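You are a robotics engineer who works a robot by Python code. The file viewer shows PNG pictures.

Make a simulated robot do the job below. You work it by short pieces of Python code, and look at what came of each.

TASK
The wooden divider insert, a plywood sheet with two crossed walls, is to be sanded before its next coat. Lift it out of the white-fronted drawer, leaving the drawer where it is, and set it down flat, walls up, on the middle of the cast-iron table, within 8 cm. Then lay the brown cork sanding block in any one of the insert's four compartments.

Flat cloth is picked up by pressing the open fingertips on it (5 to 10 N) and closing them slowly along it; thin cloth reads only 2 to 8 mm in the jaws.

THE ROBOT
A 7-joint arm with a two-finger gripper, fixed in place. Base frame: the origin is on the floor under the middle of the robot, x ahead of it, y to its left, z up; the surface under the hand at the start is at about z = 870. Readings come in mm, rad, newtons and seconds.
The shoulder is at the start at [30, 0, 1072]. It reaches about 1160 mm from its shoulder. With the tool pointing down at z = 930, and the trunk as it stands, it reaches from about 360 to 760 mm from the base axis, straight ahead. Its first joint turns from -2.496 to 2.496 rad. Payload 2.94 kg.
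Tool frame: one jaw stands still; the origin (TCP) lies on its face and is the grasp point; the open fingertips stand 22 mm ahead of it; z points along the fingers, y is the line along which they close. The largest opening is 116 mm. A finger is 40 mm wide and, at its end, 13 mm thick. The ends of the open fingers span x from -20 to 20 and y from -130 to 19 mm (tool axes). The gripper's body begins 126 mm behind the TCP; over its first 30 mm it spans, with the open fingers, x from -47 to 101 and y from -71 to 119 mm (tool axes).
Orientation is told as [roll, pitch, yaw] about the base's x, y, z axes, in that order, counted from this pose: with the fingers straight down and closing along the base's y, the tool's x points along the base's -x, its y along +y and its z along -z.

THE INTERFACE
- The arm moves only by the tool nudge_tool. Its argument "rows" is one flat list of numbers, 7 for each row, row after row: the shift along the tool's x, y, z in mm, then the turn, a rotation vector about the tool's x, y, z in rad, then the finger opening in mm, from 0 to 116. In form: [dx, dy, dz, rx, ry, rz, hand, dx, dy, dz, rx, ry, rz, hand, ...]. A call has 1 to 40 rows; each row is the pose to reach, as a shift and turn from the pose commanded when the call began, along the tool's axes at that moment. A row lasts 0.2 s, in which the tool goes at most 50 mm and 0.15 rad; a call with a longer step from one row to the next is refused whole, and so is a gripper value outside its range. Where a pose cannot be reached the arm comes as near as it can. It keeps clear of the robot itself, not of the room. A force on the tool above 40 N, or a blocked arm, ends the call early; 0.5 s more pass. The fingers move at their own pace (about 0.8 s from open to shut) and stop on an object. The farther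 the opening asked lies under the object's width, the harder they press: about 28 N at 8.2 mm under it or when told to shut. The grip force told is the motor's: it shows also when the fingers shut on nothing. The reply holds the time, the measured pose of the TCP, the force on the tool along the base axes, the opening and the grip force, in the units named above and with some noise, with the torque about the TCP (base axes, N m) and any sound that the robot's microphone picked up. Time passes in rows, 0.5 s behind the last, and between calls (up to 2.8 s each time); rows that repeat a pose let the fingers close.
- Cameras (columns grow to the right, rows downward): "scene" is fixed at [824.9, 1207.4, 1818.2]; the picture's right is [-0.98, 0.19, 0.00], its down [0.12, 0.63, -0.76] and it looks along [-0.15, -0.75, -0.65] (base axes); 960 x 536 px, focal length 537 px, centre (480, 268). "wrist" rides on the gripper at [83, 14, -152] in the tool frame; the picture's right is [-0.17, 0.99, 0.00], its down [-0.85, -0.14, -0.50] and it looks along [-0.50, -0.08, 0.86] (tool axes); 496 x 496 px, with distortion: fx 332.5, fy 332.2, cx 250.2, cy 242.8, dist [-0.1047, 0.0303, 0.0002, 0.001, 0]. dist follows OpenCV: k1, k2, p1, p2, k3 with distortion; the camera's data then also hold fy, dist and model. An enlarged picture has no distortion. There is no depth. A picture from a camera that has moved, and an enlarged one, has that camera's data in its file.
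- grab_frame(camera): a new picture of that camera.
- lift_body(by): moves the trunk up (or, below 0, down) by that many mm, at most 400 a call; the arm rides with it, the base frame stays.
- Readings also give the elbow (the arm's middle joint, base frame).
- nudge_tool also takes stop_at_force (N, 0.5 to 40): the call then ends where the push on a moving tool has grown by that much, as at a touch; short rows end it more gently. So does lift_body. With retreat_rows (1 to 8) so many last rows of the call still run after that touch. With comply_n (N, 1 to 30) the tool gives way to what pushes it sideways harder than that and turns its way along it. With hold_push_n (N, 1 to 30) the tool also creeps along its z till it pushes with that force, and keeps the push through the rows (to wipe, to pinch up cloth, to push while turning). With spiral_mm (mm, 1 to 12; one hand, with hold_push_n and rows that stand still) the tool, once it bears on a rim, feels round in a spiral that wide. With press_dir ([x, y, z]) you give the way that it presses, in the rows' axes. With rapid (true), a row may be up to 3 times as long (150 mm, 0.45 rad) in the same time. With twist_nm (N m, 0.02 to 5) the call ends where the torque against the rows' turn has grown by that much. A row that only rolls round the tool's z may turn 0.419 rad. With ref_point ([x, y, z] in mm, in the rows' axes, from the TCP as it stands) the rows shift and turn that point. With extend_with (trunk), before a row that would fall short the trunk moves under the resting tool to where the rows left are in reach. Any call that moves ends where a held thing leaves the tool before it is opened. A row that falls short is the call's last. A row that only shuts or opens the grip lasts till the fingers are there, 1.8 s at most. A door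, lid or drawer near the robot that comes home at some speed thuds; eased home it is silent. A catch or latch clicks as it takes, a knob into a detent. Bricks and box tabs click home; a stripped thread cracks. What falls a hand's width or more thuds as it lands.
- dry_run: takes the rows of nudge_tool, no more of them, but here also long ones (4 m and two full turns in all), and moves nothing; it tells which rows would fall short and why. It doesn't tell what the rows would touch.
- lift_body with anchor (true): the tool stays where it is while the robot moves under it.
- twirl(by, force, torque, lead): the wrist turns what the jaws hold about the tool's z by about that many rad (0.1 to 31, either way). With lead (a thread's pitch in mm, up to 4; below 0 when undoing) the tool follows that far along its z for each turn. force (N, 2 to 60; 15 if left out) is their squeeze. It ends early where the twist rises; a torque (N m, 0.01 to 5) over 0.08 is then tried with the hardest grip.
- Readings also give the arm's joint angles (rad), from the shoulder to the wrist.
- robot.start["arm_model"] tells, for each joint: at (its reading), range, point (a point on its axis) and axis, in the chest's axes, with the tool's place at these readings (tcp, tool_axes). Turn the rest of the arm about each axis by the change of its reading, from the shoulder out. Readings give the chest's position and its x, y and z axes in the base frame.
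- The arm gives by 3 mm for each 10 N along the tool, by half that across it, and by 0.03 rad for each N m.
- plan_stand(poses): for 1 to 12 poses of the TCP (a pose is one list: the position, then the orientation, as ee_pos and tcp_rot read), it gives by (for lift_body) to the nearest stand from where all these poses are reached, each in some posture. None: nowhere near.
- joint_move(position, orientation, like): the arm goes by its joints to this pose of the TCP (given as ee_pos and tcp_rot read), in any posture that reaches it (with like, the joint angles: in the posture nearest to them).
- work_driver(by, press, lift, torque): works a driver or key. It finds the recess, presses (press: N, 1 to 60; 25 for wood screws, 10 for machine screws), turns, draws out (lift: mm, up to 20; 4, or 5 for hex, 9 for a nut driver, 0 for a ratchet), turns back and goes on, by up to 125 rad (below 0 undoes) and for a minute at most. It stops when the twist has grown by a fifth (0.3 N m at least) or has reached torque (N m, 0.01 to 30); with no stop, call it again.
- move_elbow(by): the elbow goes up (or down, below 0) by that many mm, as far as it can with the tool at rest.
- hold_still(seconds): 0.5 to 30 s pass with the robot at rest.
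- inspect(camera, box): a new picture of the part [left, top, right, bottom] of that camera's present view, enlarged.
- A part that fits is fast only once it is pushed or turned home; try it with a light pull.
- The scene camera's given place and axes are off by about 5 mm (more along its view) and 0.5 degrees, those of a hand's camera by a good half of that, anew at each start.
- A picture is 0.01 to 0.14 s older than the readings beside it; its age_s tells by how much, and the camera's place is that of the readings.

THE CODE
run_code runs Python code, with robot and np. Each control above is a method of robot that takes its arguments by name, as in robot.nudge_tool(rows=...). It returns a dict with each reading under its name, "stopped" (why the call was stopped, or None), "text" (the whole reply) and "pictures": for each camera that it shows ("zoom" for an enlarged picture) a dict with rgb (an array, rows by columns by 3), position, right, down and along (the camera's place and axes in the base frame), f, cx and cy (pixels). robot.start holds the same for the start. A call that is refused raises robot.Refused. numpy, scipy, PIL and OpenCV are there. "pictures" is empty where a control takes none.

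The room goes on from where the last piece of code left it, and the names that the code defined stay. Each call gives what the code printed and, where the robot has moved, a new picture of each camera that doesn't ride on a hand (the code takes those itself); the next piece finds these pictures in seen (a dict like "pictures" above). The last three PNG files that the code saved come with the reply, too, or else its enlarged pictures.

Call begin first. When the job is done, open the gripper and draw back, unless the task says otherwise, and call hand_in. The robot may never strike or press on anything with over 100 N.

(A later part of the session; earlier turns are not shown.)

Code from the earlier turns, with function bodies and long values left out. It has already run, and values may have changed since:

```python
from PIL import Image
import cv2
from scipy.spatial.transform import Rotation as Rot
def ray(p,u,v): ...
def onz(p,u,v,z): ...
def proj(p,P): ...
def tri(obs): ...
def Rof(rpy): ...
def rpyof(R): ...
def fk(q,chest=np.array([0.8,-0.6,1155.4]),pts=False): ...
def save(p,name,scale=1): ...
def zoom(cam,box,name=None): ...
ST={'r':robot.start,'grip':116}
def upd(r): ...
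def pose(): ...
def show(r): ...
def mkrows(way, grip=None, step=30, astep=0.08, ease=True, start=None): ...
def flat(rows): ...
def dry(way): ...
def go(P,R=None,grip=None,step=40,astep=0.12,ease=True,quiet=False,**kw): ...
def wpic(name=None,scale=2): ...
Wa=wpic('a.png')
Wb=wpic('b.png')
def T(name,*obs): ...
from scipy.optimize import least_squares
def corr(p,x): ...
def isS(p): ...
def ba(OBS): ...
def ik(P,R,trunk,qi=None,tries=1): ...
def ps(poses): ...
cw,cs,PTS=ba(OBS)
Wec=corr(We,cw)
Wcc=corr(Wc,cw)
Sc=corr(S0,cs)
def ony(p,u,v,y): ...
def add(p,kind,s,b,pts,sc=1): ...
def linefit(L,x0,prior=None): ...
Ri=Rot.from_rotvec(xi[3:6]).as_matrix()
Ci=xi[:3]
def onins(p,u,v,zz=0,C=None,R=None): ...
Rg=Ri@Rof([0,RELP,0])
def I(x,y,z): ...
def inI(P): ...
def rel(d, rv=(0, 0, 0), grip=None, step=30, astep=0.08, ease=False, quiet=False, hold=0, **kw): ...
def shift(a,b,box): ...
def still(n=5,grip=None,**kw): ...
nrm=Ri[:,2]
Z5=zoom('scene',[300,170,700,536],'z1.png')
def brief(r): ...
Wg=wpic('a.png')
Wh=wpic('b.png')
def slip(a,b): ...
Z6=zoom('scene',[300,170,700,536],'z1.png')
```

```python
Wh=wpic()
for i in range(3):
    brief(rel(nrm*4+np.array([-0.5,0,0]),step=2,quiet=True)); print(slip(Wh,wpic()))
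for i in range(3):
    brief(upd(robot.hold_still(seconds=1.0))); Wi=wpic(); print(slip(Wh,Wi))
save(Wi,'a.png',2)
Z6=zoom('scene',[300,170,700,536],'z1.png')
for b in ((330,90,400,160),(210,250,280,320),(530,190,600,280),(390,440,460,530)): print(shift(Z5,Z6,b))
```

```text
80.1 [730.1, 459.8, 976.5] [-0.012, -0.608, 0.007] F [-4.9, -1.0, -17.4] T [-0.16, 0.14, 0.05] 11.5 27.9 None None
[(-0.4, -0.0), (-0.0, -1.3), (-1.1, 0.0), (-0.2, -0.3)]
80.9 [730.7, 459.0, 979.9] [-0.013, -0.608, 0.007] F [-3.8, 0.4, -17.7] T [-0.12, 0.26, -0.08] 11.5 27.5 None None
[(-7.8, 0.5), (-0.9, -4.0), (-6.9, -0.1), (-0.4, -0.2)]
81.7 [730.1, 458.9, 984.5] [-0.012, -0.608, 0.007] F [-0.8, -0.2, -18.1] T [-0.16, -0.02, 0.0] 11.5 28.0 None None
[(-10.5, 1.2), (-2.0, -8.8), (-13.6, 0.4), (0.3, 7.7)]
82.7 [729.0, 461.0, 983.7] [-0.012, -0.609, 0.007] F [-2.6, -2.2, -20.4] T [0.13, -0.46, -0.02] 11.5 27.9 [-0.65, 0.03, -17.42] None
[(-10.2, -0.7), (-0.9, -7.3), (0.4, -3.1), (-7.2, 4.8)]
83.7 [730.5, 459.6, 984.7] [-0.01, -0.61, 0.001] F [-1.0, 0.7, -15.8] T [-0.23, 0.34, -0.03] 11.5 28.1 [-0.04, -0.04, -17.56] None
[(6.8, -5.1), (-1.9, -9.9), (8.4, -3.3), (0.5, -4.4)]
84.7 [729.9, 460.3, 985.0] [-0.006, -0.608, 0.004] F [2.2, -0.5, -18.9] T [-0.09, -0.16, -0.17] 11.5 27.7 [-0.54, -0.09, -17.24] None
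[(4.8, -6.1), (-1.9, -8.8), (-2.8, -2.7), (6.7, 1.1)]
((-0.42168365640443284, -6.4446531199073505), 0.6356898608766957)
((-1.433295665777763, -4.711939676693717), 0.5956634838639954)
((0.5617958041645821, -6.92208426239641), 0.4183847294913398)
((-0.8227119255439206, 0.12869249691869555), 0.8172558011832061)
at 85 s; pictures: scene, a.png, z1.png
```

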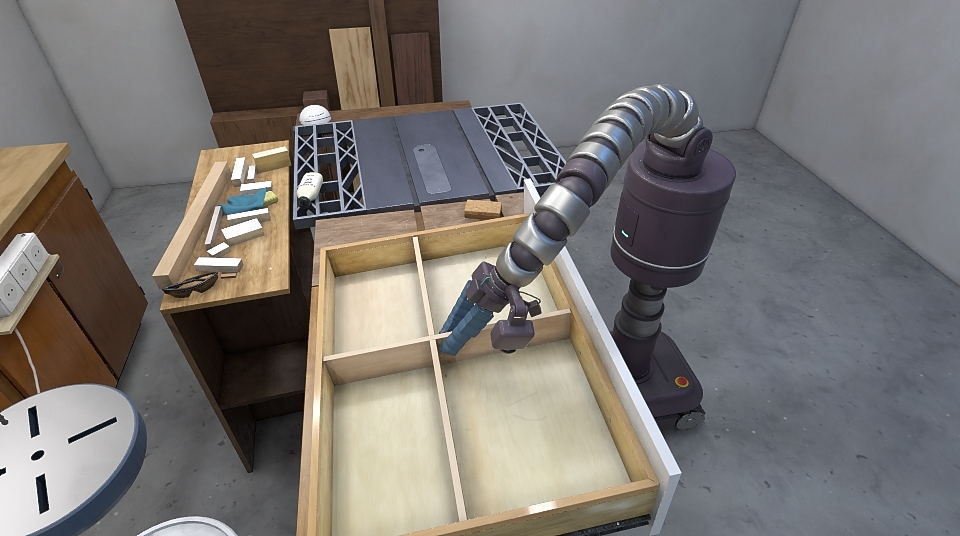

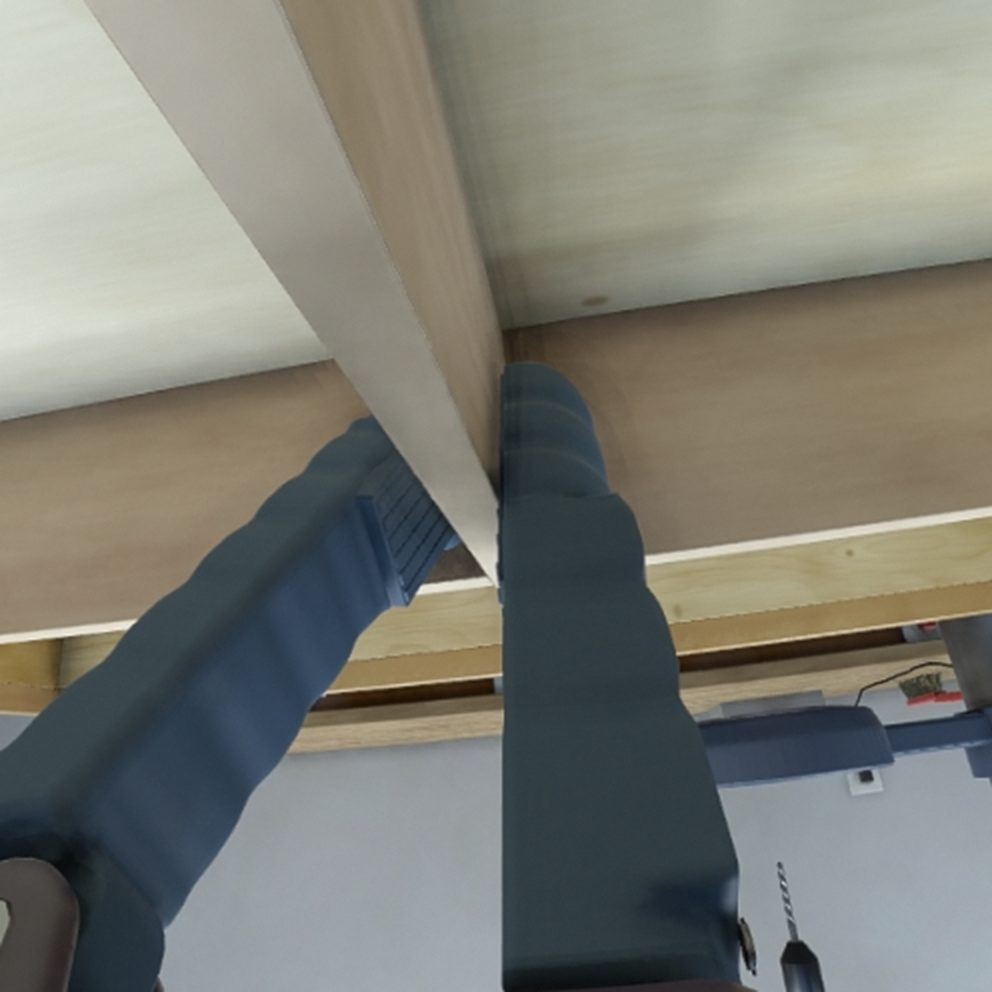

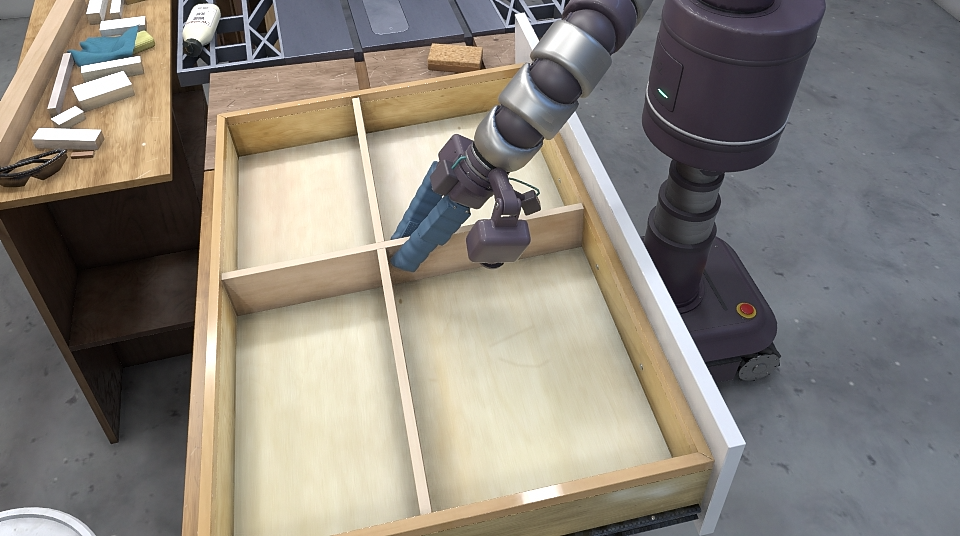

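```python
from scipy.ndimage import map_coordinates, gaussian_filter
HW=81.8;T1=11.8;T2=11.3
def edges_w():
    E=[]
    for y in np.linspace(60,170,7): E+= [((-T2/2,y,-HW),1)]
    for y in np.linspace(-170,-70,6): E+= [((-T2/2,y,-HW),1)]
    for y in np.linspace(65,170,7): E+= [((-T2/2,y,0),1)]
    for y in np.linspace(-175,-130,4): E+= [((-T2/2,y,0),1)]
    for x in np.linspace(-165,-110,6): E+= [((x,-T1/2,0),0),((x,T1/2,0),0)]
    for x in np.linspace(-100,-30,5): E+= [((x,T1/2,-HW),0)]
    return E
EW=edges_w()
def track(p,C,R,E=EW,win=(9,4),draw=None):
    g=gaussian_filter(p['rgb'].astype(float),(0.8,0.8,0))
    H,W=g.shape[:2]
    for w in win:
        obs=[]
        for X,ax in E:
            Pw=C+R@np.array(X);a=proj(p,Pw);b=proj(p,Pw+R[:,ax]*2);t=(b-a)/np.linalg.norm(b-a);n=np.array([-t[1],t[0]])
            if not(3<a[0]<W-4 and 3<a[1]<H-4): continue
            s=np.arange(-w,w+.01,.25);prof=0
            for k in (-3,-1.5,0,1.5,3):
                q=a[:,None]+n[:,None]*s+t[:,None]*k
                prof=prof+np.stack([map_coordinates(g[...,c],[q[1]-.5,q[0]-.5],order=1,mode='nearest') for c in range(3)])
            gr=np.linalg.norm(np.gradient(prof,axis=1),axis=0);j=gr.argmax()
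            obs.append((np.array(X),n,a+n*s[j]))
        def res(x):
            RR=R@Rot.from_rotvec(x[3:]/200).as_matrix()
            return np.array([n@(proj(p,C+R@x[:3]+RR@X)-m) for X,n,m in obs])
        s=least_squares(res,np.zeros(6),loss='cauchy',f_scale=0.7)
        C,R=C+R@s.x[:3],R@Rot.from_rotvec(s.x[3:]/200).as_matrix()
    if draw:
        im=cv2.resize(p['rgb'],None,fx=2,fy=2)
        for X,n,m in obs:
            cv2.circle(im,tuple(int(v) for v in m*2),3,(255,0,0),-1);cv2.circle(im,tuple(int(v) for v in proj(p,C+R@X)*2),2,(0,255,0),-1)
        Image.fromarray(im).save(draw)
    return C,R,np.median(np.abs(s.fun))
Wgc=corr(Wg,cw)
Cg,Rgi,e=track(Wgc,Ci+[0,-1.5,0],Ri,draw='a.png');print(Cg,Rot.from_matrix(Rgi).as_rotvec().round(4).tolist(),e)
def camM(p):
    M=np.array([p['right'],p['down'],p['along']]).T;U,_,Vt=np.linalg.svd(M);return U@Vt
REF=(camM(Wgc).T@(Cg-Wgc['position']),camM(Wgc).T@Rgi)
TR={'c':REF[0].copy(),'r':REF[1].copy()}
def meas(p=None,draw=None,upd_=True):
    p=corr(wpic() if p is None else p,cw);M=camM(p)
    C,R,e=track(p,p['position']+M@TR['c'],M@TR['r'],draw=draw)
    c,r_=M.T@(C-p['position']),M.T@R
    if upd_: TR['c'],TR['r']=c,r_
    # where the reference grip point now lies in the insert's frame
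    g0=np.array([-34.,3,-45]);gc=REF[0]+REF[1]@g0
    print('  grip shift in insert',r_.T@(gc-c)-g0,'rot rel',Rot.from_matrix(REF[1].T@r_).as_rotvec().round(3).tolist(),'| world C',C,'rot',Rot.from_matrix(R).as_rotvec().round(3).tolist(),'e',round(e,2))
    return C,R
meas(Wh);meas(Wi);meas(draw='b.png');
```

```text
[764.7 458.3 996.2] [-0.0006, 0.0654, 0.0015] 0.14437610735866505
  grip shift in insert [ 0.2 -0.2  4.4] rot rel [-0.0, -0.002, 0.002] | world C [763.8 459.3 998.8] rot [-0.008, 0.062, 0.005] e 0.15
  grip shift in insert [ 0.9 -0.2  6.9] rot rel [0.0, 0.005, 0.003] | world C [ 765.7  461.1 1007.2] rot [-0.003, 0.075, 0.006] e 0.09
  grip shift in insert [ 0.8 -0.1  6.9] rot rel [-0.0, 0.005, 0.002] | world C [ 765.7  461.  1007.2] rot [-0.003, 0.075, 0.006] e 0.12
at 85 s; pictures: a.png, b.png
```

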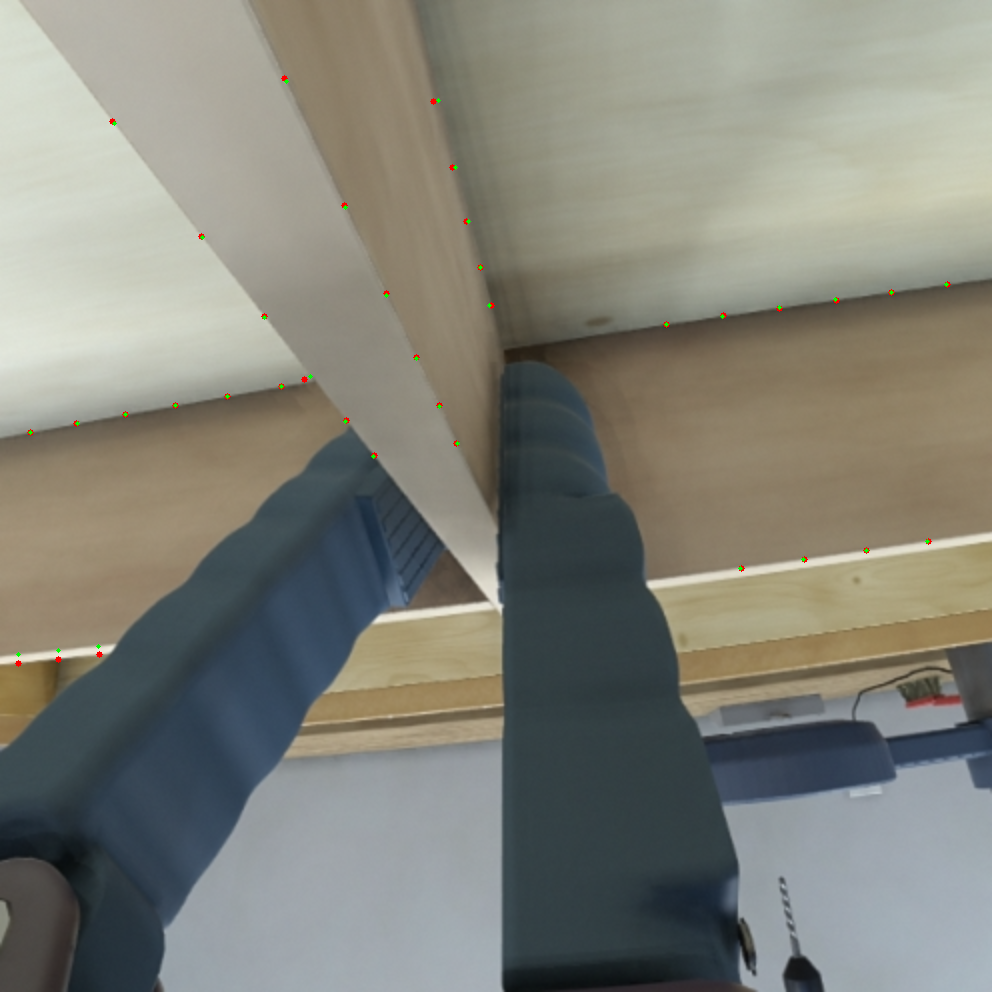

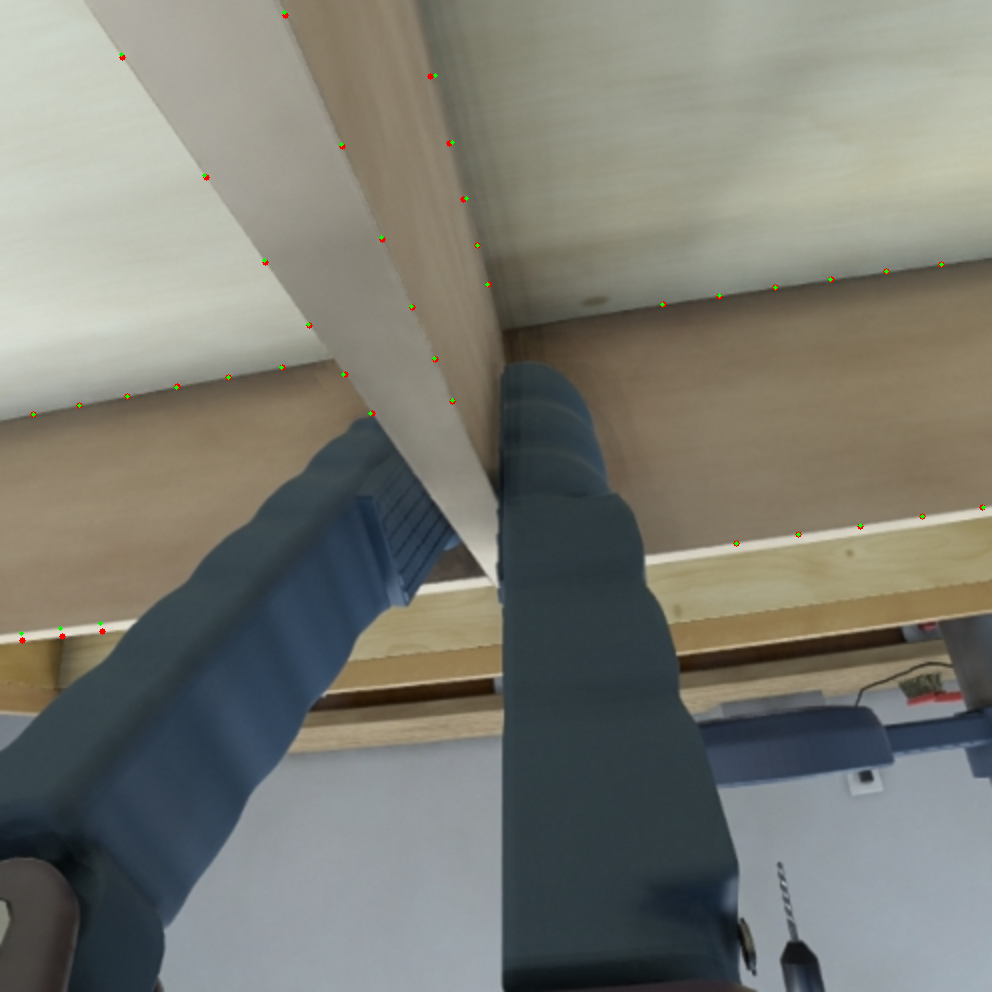

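```python
for i in range(6):
    brief(upd(robot.hold_still(seconds=1.0))); meas()
```

```text
85.7 [730.7, 460.7, 984.2] [-0.003, -0.611, 0.004] F [1.3, -1.3, -20.9] T [-0.19, -0.15, -0.01] 11.5 27.9 [0.05, -0.03, -17.75] None
  grip shift in insert [ 0.9 -0.2  7.2] rot rel [-0.001, 0.004, 0.002] | world C [ 764.9  460.1 1007. ] rot [-0.003, 0.069, 0.007] e 0.19
86.7 [730.8, 460.4, 984.1] [-0.004, -0.613, 0.004] F [0.3, 1.3, -18.8] T [-0.02, -0.1, -0.01] 11.5 27.8 [-0.17, -0.28, -17.36] None
  grip shift in insert [ 0.8 -0.2  7.9] rot rel [-0.0, 0.003, 0.003] | world C [ 766.   461.1 1005.9] rot [-0.002, 0.066, 0.007] e 0.18
87.7 [730.3, 460.6, 983.6] [-0.008, -0.611, 0.003] F [0.2, 0.4, -14.9] T [-0.11, 0.14, 0.34] 11.5 27.4 [-0.19, -0.03, -17.35] None
  grip shift in insert [ 0.9 -0.2  8.3] rot rel [-0.0, 0.001, 0.002] | world C [ 763.8  459.6 1007. ] rot [-0.008, 0.068, 0.001] e 0.19
88.7 [730.2, 461.3, 983.3] [-0.004, -0.616, 0.0] F [-0.1, 1.5, -18.0] T [0.06, -0.16, -0.02] 11.5 27.9 [-0.14, -0.17, -17.41] None
  grip shift in insert [ 0.8 -0.2  8.6] rot rel [-0.0, -0.002, 0.002] | world C [ 765.4  459.5 1005.6] rot [-0.003, 0.057, 0.005] e 0.08
89.7 [729.6, 460.5, 984.0] [-0.004, -0.614, 0.0] F [-2.3, -0.4, -15.4] T [-0.15, 0.44, 0.1] 11.5 27.7 [0.13, -0.01, -17.34] None
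  grip shift in insert [ 0.9 -0.1  9. ] rot rel [-0.001, -0.002, 0.0] | world C [ 764.8  458.6 1005.5] rot [-0.004, 0.058, 0.002] e 0.18
90.7 [730.9, 461.8, 983.1] [-0.006, -0.611, 0.003] F [0.9, 0.4, -19.2] T [0.07, -0.13, 0.31] 11.5 28.2 [-0.62, -0.47, -17.25] None
  grip shift in insert [1.6 0.2 9.1] rot rel [-0.003, -0.003, -0.002] | world C [ 763.1  460.2 1007. ] rot [-0.007, 0.063, 0.003] e 0.16
at 91 s; pictures: scene
```

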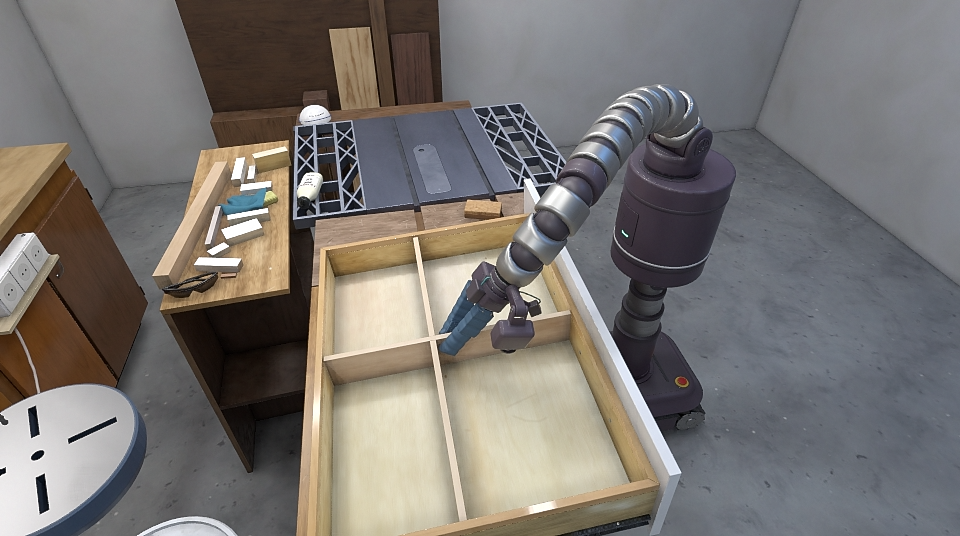

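```python
for i in range(6):
    r=rel(-nrm*3.5,step=2,quiet=True);brief(r)
    if r['contact_force'][2]>-3: break
meas()
brief(upd(robot.nudge_tool(rows=[0,0,0,0,0,0,28]*3)));ST['grip']=28
Ci2,Ri2=meas()
RELP=-0.62
Rg=Ri@Rof([0,RELP,0])
print(ps([[*I(-37,2,-47),*rpyof(Rg)]]),ps([[622,-557,925,0,RELP,-1.52]]),ps([[622,-557,925,0,RELP,-1.52],[*I(-37,2,-47),*rpyof(Rg)]]))
```

```text
91.5 [728.6, 459.6, 980.2] [-0.009, -0.611, 0.0] F [-0.5, -0.6, -15.1] T [-0.4, 0.39, 0.01] 11.5 27.9 None None
92.2 [729.1, 460.5, 976.9] [-0.006, -0.61, 0.0] F [0.5, -0.3, -17.6] T [-0.24, 0.18, 0.0] 11.5 27.6 None None
93.1 [727.9, 459.5, 976.3] [-0.002, -0.612, 0.001] F [1.9, 2.3, -17.8] T [-0.31, -0.09, -0.54] 11.5 28.1 None None
93.6 [727.9, 460.1, 975.8] [0.0, -0.612, 0.0] F [3.4, 0.5, -14.3] T [-0.15, -0.22, -0.19] 11.5 27.9 None None
94.2 [727.9, 460.0, 975.9] [-0.002, -0.616, 0.0] F [2.6, 1.1, -7.0] T [-0.34, -0.29, -0.27] 11.5 27.9 None None
94.8 [727.9, 460.0, 975.9] [0.0, -0.616, 0.0] F [3.2, 1.9, 3.0] T [-0.18, 0.47, -0.02] 11.5 28.3 None None
  grip shift in insert [ 1.1 -0.1 10.2] rot rel [-0.0, -0.001, 0.002] | world C [762.4 459.6 997.9] rot [-0.0, 0.059, 0.005] e 0.13
96.8 [727.7, 460.3, 975.6] [-0.002, -0.616, 0.0] F [0.7, 0.8, -0.1] T [0.02, 0.03, 0.03] 27.4 0.2 [0.39, 0.73, -1.76] None
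  grip shift in insert [ 1.  -0.1 11.2] rot rel [0.0, -0.005, 0.001] | world C [760.9 458.8 995.8] rot [0.001, 0.059, 0.006] e 0.11
100.0 0.0 0.0
at 97 s; pictures: scene
```

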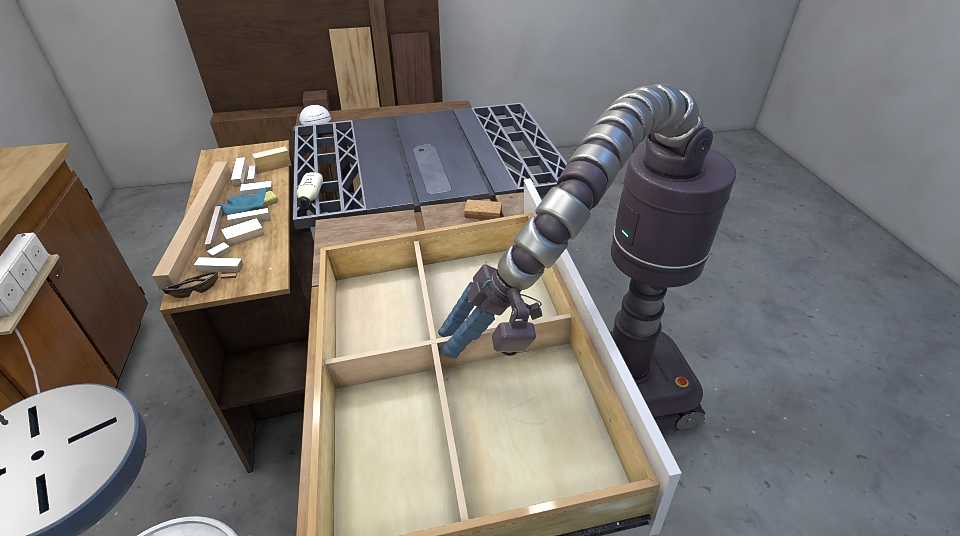

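```python
Wac,Wbc=corr(Wa,cw),corr(Wb,cw)
T('drill table',(Wcc,780,918),(Sc,76,910))
T('front top -y outer',(Wcc,160,196),(Sc,1058,358),(Wac,741,27))
T('front top -y inner',(Wcc,163,222),(Sc,1049,361),(Wac,741,50))
print('front +y',onins(Sc,1362/2,947/2,50),onins(Sc,1058/2,358/2,50))
T('bottle base',(Wbc,720,645),(Wac,425,626),(Sc,626,350))
T('bottle cap',(Wbc,835,620),(Wcc,140,668),(Sc,607,403))
print('bottle side', [onz(Wbc,u/2,v/2,915) for u,v in ((718,623),(790,607),(722,665),(825,615))],[onz(Sc,u/2,v/2,915) for u,v in ((643,348),(640,385),(610,347),(595,385))])
print('drill chuck ray',[ray(Wec,745/2,820/2)[0]+ray(Wec,745/2,820/2)[1]*d for d in (700,800,900)])
def arc(P0,yaw0,P1,yaw1,pitch,n=8,dip=70):
    a0,a1=np.arctan2(P0[1],P0[0]),np.arctan2(P1[1],P1[0]);r0,r1=np.hypot(*P0[:2]),np.hypot(*P1[:2])
    def f(s):
        a=a0+(a1-a0)*s;r_=r0+(r1-r0)*s-dip*np.sin(np.pi*s)
        return np.array([r_*np.cos(a),r_*np.sin(a),P0[2]+(P1[2]-P0[2])*s]),Rof([0,pitch,yaw0+(yaw1-yaw0)*s])
    return f
f=arc(np.array([735,460,1150.]),0,np.array([622,-557,1150.]),-1.52,RELP)
for s in np.linspace(0,1,9):
    P,R=f(s);Ry=Rot.from_euler('z',-1.52*s).as_matrix()
    print(P,[ (P+Ry@np.array([x+37,y,0]))[:2].round() for x,y in ((219,379),(219,-344),(-292,379),(-292,-344))])
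dry([(I(-37,4,-47),Rg),(I(-37,4,20),Rg),(I(-37,4,75),Rg)]);
```

```text
drill table [1383.2  653.9 1080. ] [1.1, 1.1]
front top -y outer [ 442.3  -20.7 1046.7] [19.3, 13.4, 12.0]
front top -y inner [ 457.7  -20.7 1045.7] [19.4, 13.3, 12.2]
front +y [-331.   398.9   50. ] [-328.9 -467.6   50. ]
bottle base [1051.8 -408.4  911.5] [4.1, 0.8, 4.0]
bottle cap [1074.8 -254.5  911.9] [1.3, 2.2, 2.2]
bottle side [array([1003.3, -397.5,  915. ]), array([1020.2, -303.9,  915. ]), array([1080.8, -414.5,  915. ]), array([1055.9, -264.4,  915. ])] [array([1027.2, -409.6,  915. ]), array([1028.5, -294.6,  915. ]), array([1080.5, -422.6,  915. ]), array([1097.3, -307.2,  915. ])]
drill chuck ray [array([1218.1,  621.4, 1249.5]), array([1315.9,  639.7, 1259.7]), array([1413.7,  658. , 1269.9])]
[ 735.  460. 1150.] [array([991., 839.]), array([991., 116.]), array([480., 839.]), array([480., 116.])]
[ 770.9  324.1 1150. ] [array([1094.,  648.]), array([957., -62.]), array([592., 744.]), array([456.,  34.])]
[ 787.   189.9 1150. ] [array([1165.,  447.]), array([ 897., -224.]), array([691., 636.]), array([423., -35.])]
[ 788.1   59.7 1150. ] [array([1208.,  241.]), array([ 818., -368.]), array([778., 516.]), array([388., -92.])]
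[ 778.2  -66.7 1150. ] [array([1225.,   32.]), array([ 727., -492.]), array([854., 384.]), array([ 356., -140.])]
[ 758.6 -191.1 1150. ] [array([1216., -179.]), array([ 628., -599.]), array([919., 237.]), array([ 330., -184.])]
[ 728.4 -314.8 1150. ] [array([1180., -389.]), array([ 523., -691.]), array([966.,  75.]), array([ 309., -227.])]
[ 684.2 -437.7 1150. ] [array([1113., -596.]), array([ 411., -768.]), array([ 991., -100.]), array([ 289., -272.])]
[ 622. -557. 1150.] [array([1014., -793.]), array([ 291., -830.]), array([ 988., -283.]), array([ 265., -320.])]
every row is in reach
at 97 s; pictures: scene
```

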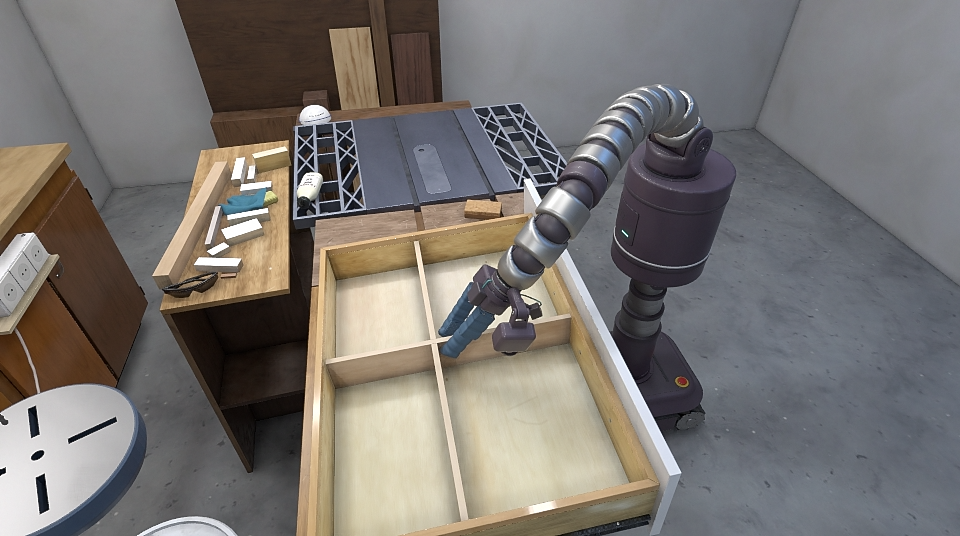

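```python
rel([0,3,0]+Ri@[-4,0,0],step=3,quiet=True)
go(I(-37,6,75),Rg,step=25)
show(upd(robot.lift_body(by=100)))
P,R=pose()
PL=np.array([618,-555,1170.]);YAW=-1.52
f=arc(np.array([P[0],P[1],1170.]),0,PL,YAW,RELP)
t=dry([f(s) for s in np.linspace(0,1,9)])
if 'every' in t:
    for s in np.linspace(0,1,5):
        r=go(*f(s),quiet=True);print(r['ee_pos'],r['tcp_rot'],r['joint angles'],r['trunk travel left (down, up)'],r['stopped'])
    Wt=wpic('a.png')
```

```text
t 99.4 stop: None pos [737.2, 464.9, 1072.8] rot [0.002, -0.549, 0.003] F [0.5, 0.0, -0.3] T [0.03, 0.01, -0.02] gap 27.4 gf 0.0
   q [-0.464, 0.489, -0.176, -0.045, -0.356, 0.487, 0.787] elbow [406.7, 307.0, 1313.9] trunk [-250.0, 240.0]
    ["joints allow a turn about the tool's z of: [2.269, -3.665]"]
t 101.7 stop: None pos [736.4, 465.9, 1172.3] rot [0.001, -0.549, 0.005] F [0.3, 0.6, 0.2] T [0.02, 0.0, -0.02] gap 27.4 gf 0.0
   q [-0.48, 0.492, -0.168, -0.052, -0.363, 0.492, 0.78] elbow [409.7, 309.4, 1407.1] trunk [-350.0, 140.0]
every row is in reach
[736.2, 465.7, 1169.7] [-0.006, -0.621, -0.006] [-0.358, 0.466, -0.262, 0.0, -0.403, 0.443, 0.92] [-350.0, 140.0] None
[788.5, 192.6, 1169.0] [0.009, -0.617, -0.379] [-0.168, 0.335, -0.194, 0.206, -0.346, 0.3, 1.086] [-350.0, 140.0] None
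[777.2, -66.2, 1170.9] [0.0, -0.616, -0.763] [0.045, 0.307, -0.127, 0.258, -0.459, 0.281, 1.203] [-350.0, 140.0] None
[726.4, -313.6, 1171.2] [-0.001, -0.621, -1.14] [0.269, 0.328, -0.042, 0.232, -0.576, 0.309, 1.232] [-350.0, 140.0] None
[619.1, -555.7, 1170.8] [-0.001, -0.62, -1.517] [0.435, 0.401, 0.082, 0.113, -0.602, 0.379, 1.084] [-350.0, 140.0] None
at 113 s; pictures: scene, a.png
```

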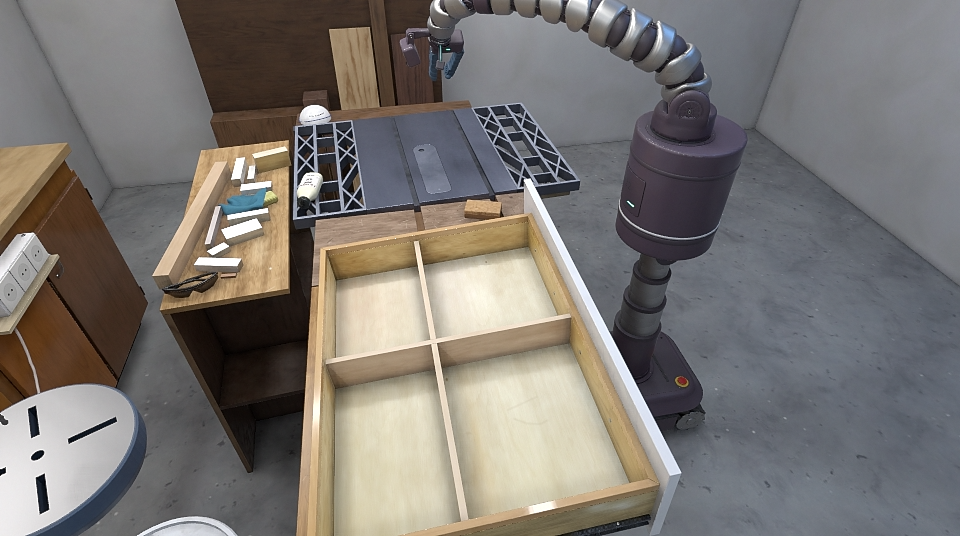

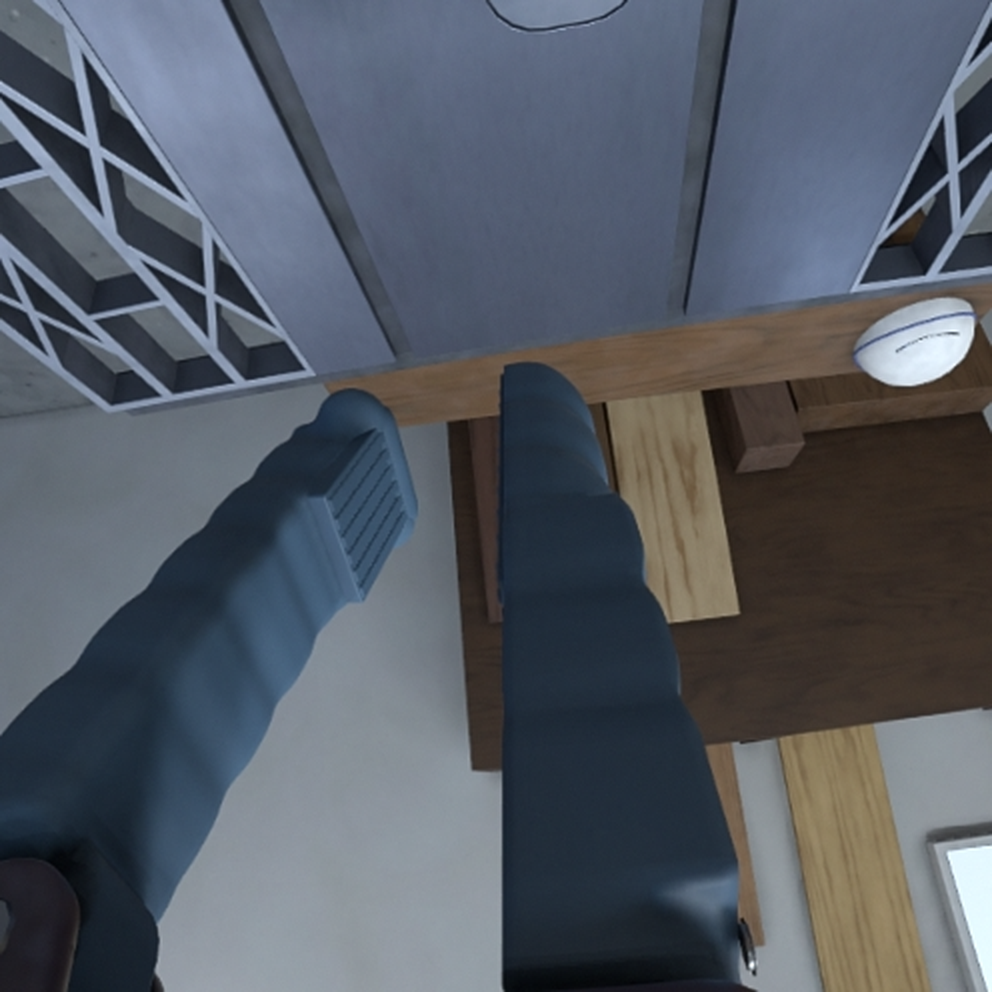

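```python
Rp=Rof([0,RELP,YAW])
t=dry([([618,-555,1050],Rp),([618,-555,910],Rp)])
if 'every' not in t:
    show(upd(robot.lift_body(by=-100)));t=dry([([618,-555,910],Rp)])
if 'every' in t:
    go([618,-555,935],Rp)
    r=rel([0,0,-35],step=1.5,stop_at_force=2.5)
    Ptouch=np.array(r['ee_pos'])
    go([618,-555,1000],Rp,step=20)
```

```text
every row is in reach
t 115.4 stop: None pos [618.4, -556.8, 934.6] rot [0.001, -0.623, -1.523] F [-0.3, -0.3, 0.9] T [-0.01, 0.03, 0.04] gap 27.4 gf 0.0
   q [0.391, 0.534, 0.115, 0.101, -0.658, 0.276, 1.285] elbow [457.4, -248.8, 1297.2] trunk [-350.0, 140.0]
    ["joints allow a turn about the tool's z of: [2.094, -4.363]"]
t 119.8 stop: stopped in row 20: the force on the tool changed by as much as was asked; the commanded pose now lies on the row's line, as far along as the tool got pos [617.7, -554.7, 908.3] rot [0.001, -0.623, -1.523] F [-0.7, -1.2, 1.9] T [0.01, -0.04, -0.04] gap 27.4 gf 0.1
   q [0.394, 0.559, 0.112, 0.084, -0.642, 0.274, 1.285] elbow [457.6, -252.5, 1271.6] trunk [-353.0, 137.0]
    ["joints allow a turn about the tool's z of: [1.92, -4.363]", "stopped in row 20: the force on the tool changed by as much as was asked; the commanded pose now lies on the row's line, as far along as the tool got"]
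t 121.7 stop: None pos [618.8, -555.7, 1000.1] rot [0.002, -0.621, -1.524] F [0.1, 1.0, 0.0] T [-0.01, 0.03, 0.0] gap 27.4 gf 0.1
   q [0.387, 0.483, 0.12, 0.127, -0.674, 0.29, 1.258] elbow [452.2, -248.5, 1353.0] trunk [-353.0, 137.0]
    ["joints allow a turn about the tool's z of: [2.094, -4.363]"]
at 122 s; pictures: scene
```

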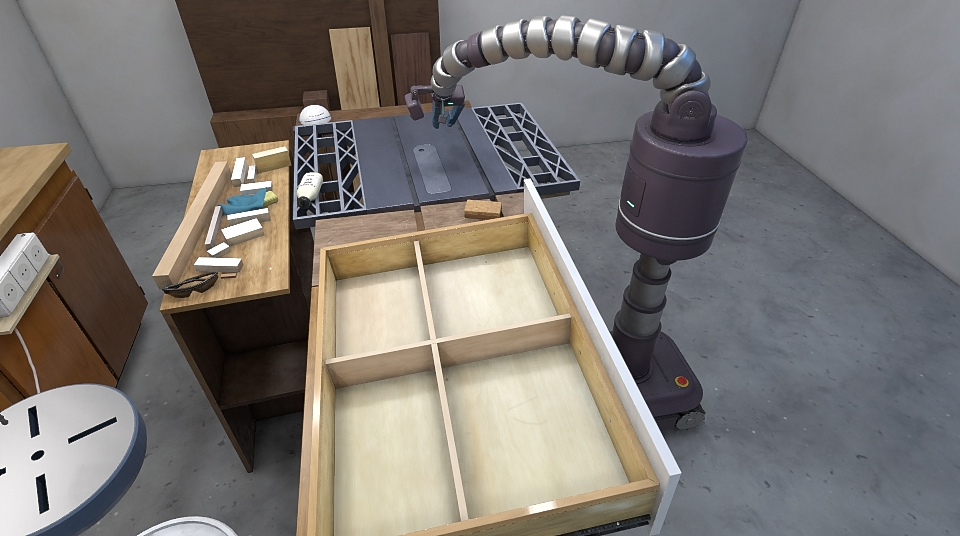

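```python
go(*f(1),quiet=True)
def path(fn,n,grip=None,hold=0,prof=None,**kw):
    if grip is not None: ST['grip']=grip
    P0,R0_=fn(0);rows=[]
    for i in range(1,n+1):
        s=i/n; s=(prof(s) if prof else 3*s*s-2*s**3)
        P,R=fn(s);rows.append([*(R0_.T@(P-P0)),*Rot.from_matrix(R0_.T@R).as_rotvec(),ST['grip']])
    rows+=[rows[-1]]*hold
    r=upd(robot.nudge_tool(rows=flat(rows),**kw));return r
r=path(lambda s:f(1-s),40,grip=40);show(r)
t=dry([(I(-42,10,60),Rg),(I(-42,10,-47),Rg)])
go(I(-42,10,30),Rg,step=25)
Wj=wpic('a.png')
```

```text
t 133.3 stop: None pos [731.7, 467.0, 1170.4] rot [-0.002, -0.62, 0.007] F [-1.0, -0.9, -0.3] T [0.05, -0.01, 0.0] gap 39.5 gf 0.0
   q [-0.304, 0.468, -0.298, -0.003, -0.394, 0.447, 0.923] elbow [394.6, 296.0, 1423.3] trunk [-353.0, 137.0]
    ["joints allow a turn about the tool's z of: [2.443, -3.84]"]
every row is in reach
t 135.4 stop: None pos [727.1, 468.3, 1027.8] rot [-0.002, -0.545, -0.001] F [0.7, -0.2, -1.2] T [0.01, -0.02, -0.01] gap 39.5 gf 0.2
   q [-0.344, 0.541, -0.271, -0.003, -0.475, 0.401, 0.977] elbow [413.3, 305.8, 1332.7] trunk [-353.0, 137.0]
    ["joints allow a turn about the tool's z of: [2.094, -3.84]"]
at 135 s; pictures: scene, a.png
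```

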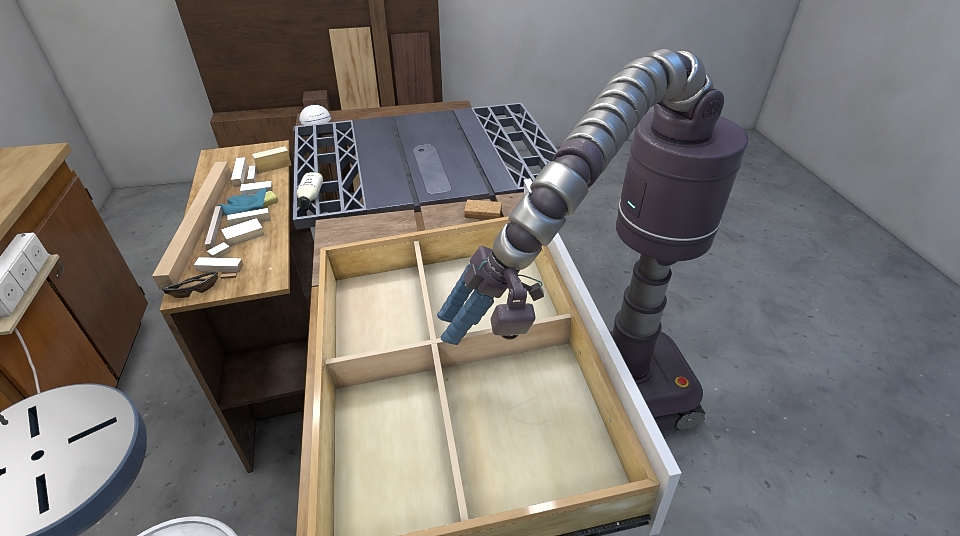

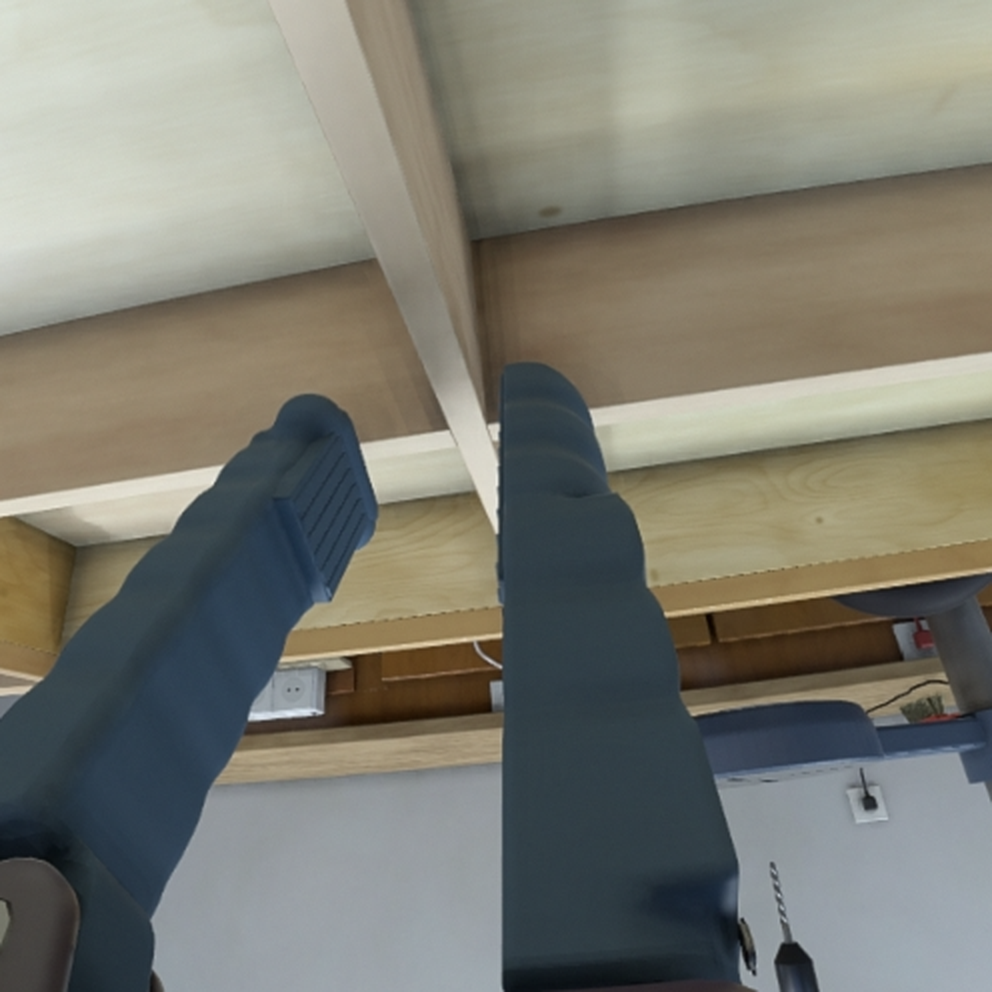

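```python
r=go(I(-41,7,-47),Rg,step=5,ease=False,stop_at_force=3);print(inI(r['ee_pos']))
if not r['stopped']:
    r=rel(Ri@[0,-10,0],step=0.7,stop_at_force=2.2);print(inI(r['ee_pos']))
brief(upd(robot.hold_still(seconds=1)))
p=corr(wpic(),cw);C_,R_,e=track(p,Ci2,Ri2,draw='a.png');print(C_,Rot.from_matrix(R_).as_rotvec().round(3).tolist(),e,'tcp in insert',R_.T@(pose()[0]-C_))
Z7=zoom('scene',[420,280,580,380],'z1.png')
```

```text
t 139.1 stop: None pos [719.2, 467.1, 949.6] rot [0.002, -0.553, -0.003] F [-0.8, -0.6, 0.2] T [0.03, -0.02, -0.01] gap 39.5 gf 0.0
   q [-0.415, 0.56, -0.223, 0.037, -0.546, 0.335, 1.075] elbow [411.4, 313.9, 1289.8] trunk [-353.0, 137.0]
    ["joints allow a turn about the tool's z of: [1.92, -4.014]"]
[-42.6   7.6 -47.8]
t 142.5 stop: stopped in row 15: the force on the tool changed by as much as was asked; the commanded pose now lies on the row's line, as far along as the tool got pos [719.6, 460.1, 949.7] rot [0.0, -0.553, -0.003] F [-0.3, 0.6, 0.2] T [0.04, -0.07, 0.04] gap 39.5 gf 0.0
   q [-0.403, 0.546, -0.227, 0.058, -0.543, 0.321, 1.098] elbow [410.7, 309.6, 1299.7] trunk [-353.0, 137.0]
    ["joints allow a turn about the tool's z of: [1.92, -4.014]", "stopped in row 15: the force on the tool changed by as much as was asked; the commanded pose now lies on the row's line, as far along as the tool got"]
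[-42.2   0.6 -47.6]
143.5 [719.6, 460.2, 949.7] [0.002, -0.553, -0.003] F [0.4, 0.1, 0.2] T [0.0, 0.01, 0.0] 39.5 0.0 [-0.19, 0.08, -0.13] None
[763.7 459.  995.7] [0.001, 0.065, 0.003] 0.16970919429341486 tcp in insert [-41.    1.3 -48.8]
at 144 s; pictures: scene, a.png, z1.png
```

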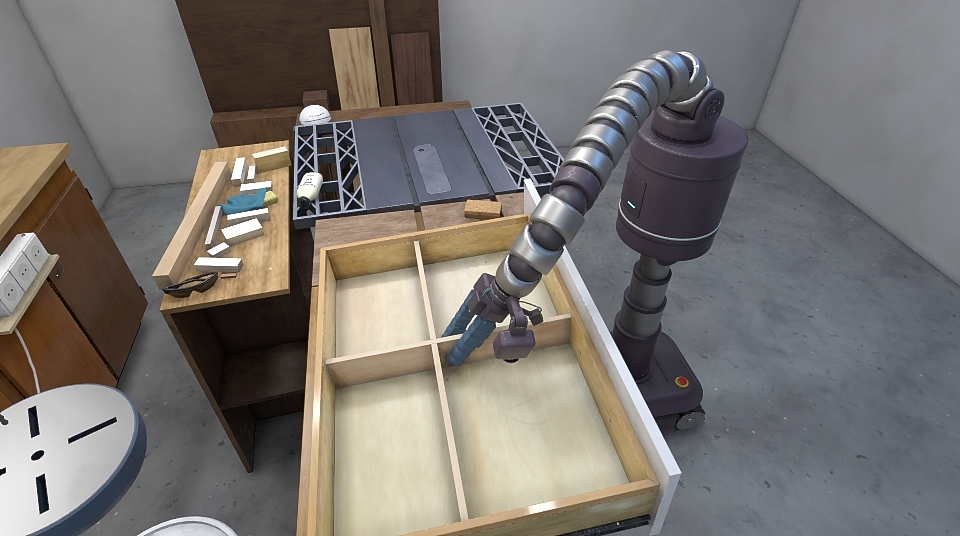

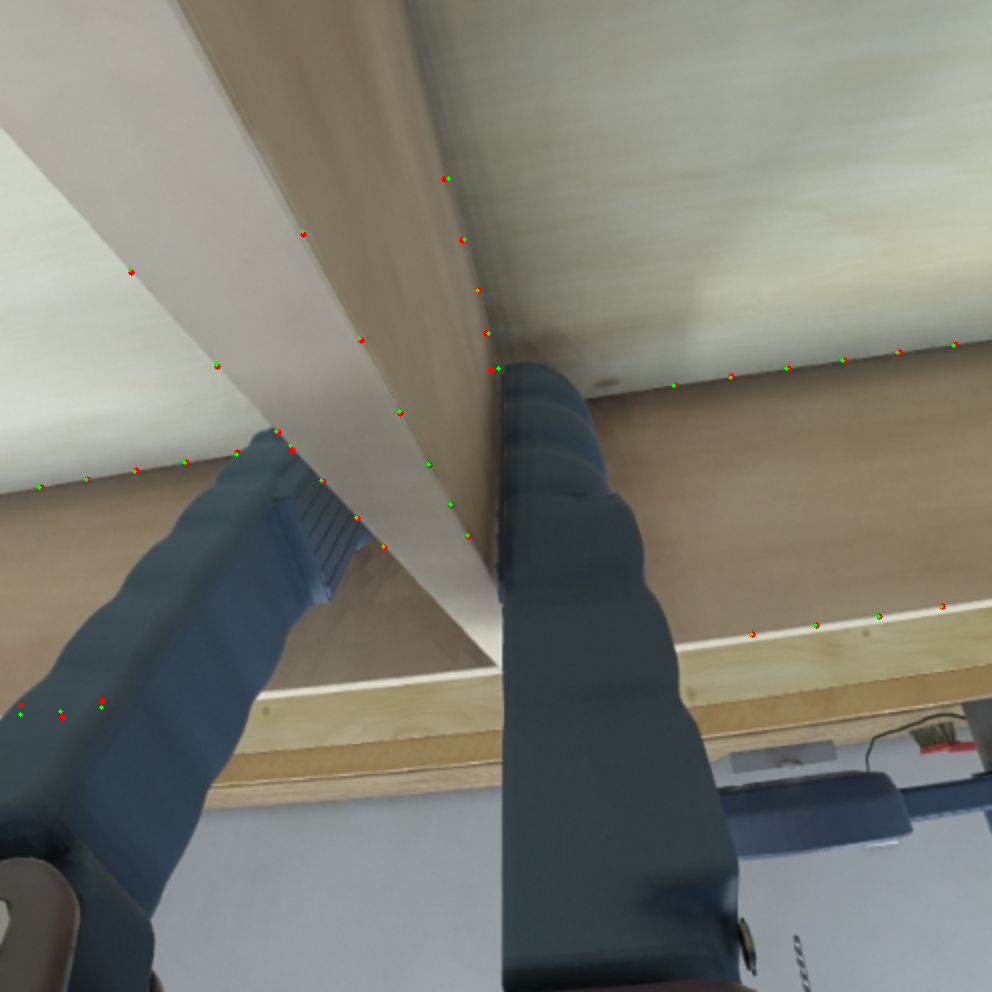

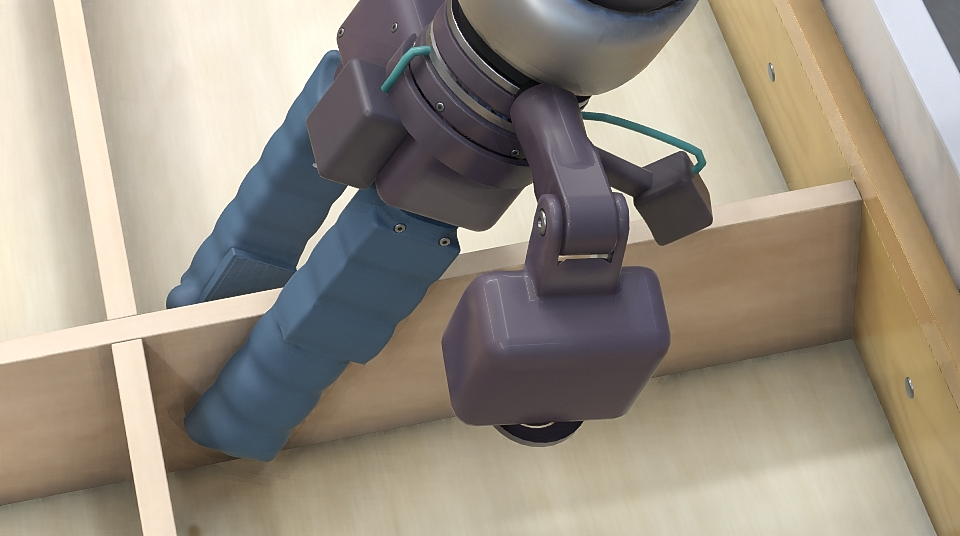

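```python
r=rel(Ri@[2.5,-0.5,0],grip=22,step=1.5,quiet=True);brief(r)
ST['grip']=0
brief(upd(robot.nudge_tool(rows=[0,0,0,0,0,0,0]*3)))
brief(upd(robot.hold_still(seconds=1)))
EW[:]=[e for e in EW if not(e[1]==1 and e[0][2]==0 and e[0][1]<0)]+[((-T2/2,y,0),1) for y in (-60,-50,-40,-30)]
p=corr(wpic(),cw);C0,R0i,e=track(p,C_,R_,draw='a.png');print(C0,Rot.from_matrix(R0i).as_rotvec().round(3).tolist(),e,'tcp in insert',R0i.T@(pose()[0]-C0))
REF=(camM(p).T@(C0-p['position']),camM(p).T@R0i);TR={'c':REF[0].copy(),'r':REF[1].copy()}
if ST['r']['grip_force']>25:
    for d in (6,4,6):
        brief(rel(nrm*d,step=3,quiet=True));meas()
    brief(upd(robot.hold_still(seconds=1)));meas()
```

```text
144.2 [721.8, 460.1, 950.0] [-0.001, -0.551, 0.0] F [-1.3, 3.3, -0.5] T [-0.12, -0.02, -0.05] 21.5 0.1 None None
145.3 [722.2, 457.9, 949.6] [-0.001, -0.549, 0.0] F [-4.3, -1.9, 1.0] T [0.31, 0.37, 0.52] 11.6 28.2 [-1.5, 2.13, 0.49] None
146.3 [722.4, 457.5, 949.8] [-0.003, -0.548, 0.0] F [2.1, 2.6, -0.1] T [0.26, 0.44, 0.23] 11.6 28.6 [-2.0, -0.24, 1.79] None
[762.1 457.1 995.4] [0.002, 0.065, 0.004] 0.12767523359001653 tcp in insert [-36.7   0.5 -48.1]
147.1 [722.5, 459.6, 950.6] [-0.003, -0.546, -0.002] F [0.4, -1.0, -16.2] T [0.45, 0.01, 0.35] 11.6 27.5 None None
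  grip shift in insert [0.1 0.1 0.2] rot rel [-0.001, -0.002, -0.0] | world C [764.3 458.6 995.4] rot [0.0, 0.065, 0.002] e 0.02
147.9 [723.5, 459.1, 952.0] [-0.005, -0.548, 0.004] F [-0.2, 0.9, -17.1] T [-0.19, 0.33, -0.07] 11.6 27.4 None None
  grip shift in insert [ 0.1 -0.   0.6] rot rel [-0.002, -0.003, -0.001] | world C [765.  458.3 998.2] rot [-0.004, 0.061, 0.005] e 0.09
148.7 [723.5, 458.4, 959.6] [-0.007, -0.545, 0.002] F [-1.0, 2.0, -13.9] T [-0.38, 0.79, -0.38] 11.6 27.3 None None
  grip shift in insert [-0.  -0.1  0.9] rot rel [-0.002, -0.002, 0.0] | world C [ 763.9  456.9 1004.5] rot [-0.003, 0.068, 0.005] e 0.04
149.7 [724.6, 457.3, 960.9] [-0.004, -0.548, 0.0] F [1.1, -0.9, -17.4] T [0.36, 0.42, 0.39] 11.6 28.1 [-0.84, 0.56, -17.93] None
  grip shift in insert [ 0.2 -0.1  1.9] rot rel [-0.001, 0.011, 0.0] | world C [ 764.8  458.4 1002.9] rot [0.0, 0.074, 0.003] e 0.07
at 150 s; pictures: scene, a.png
```

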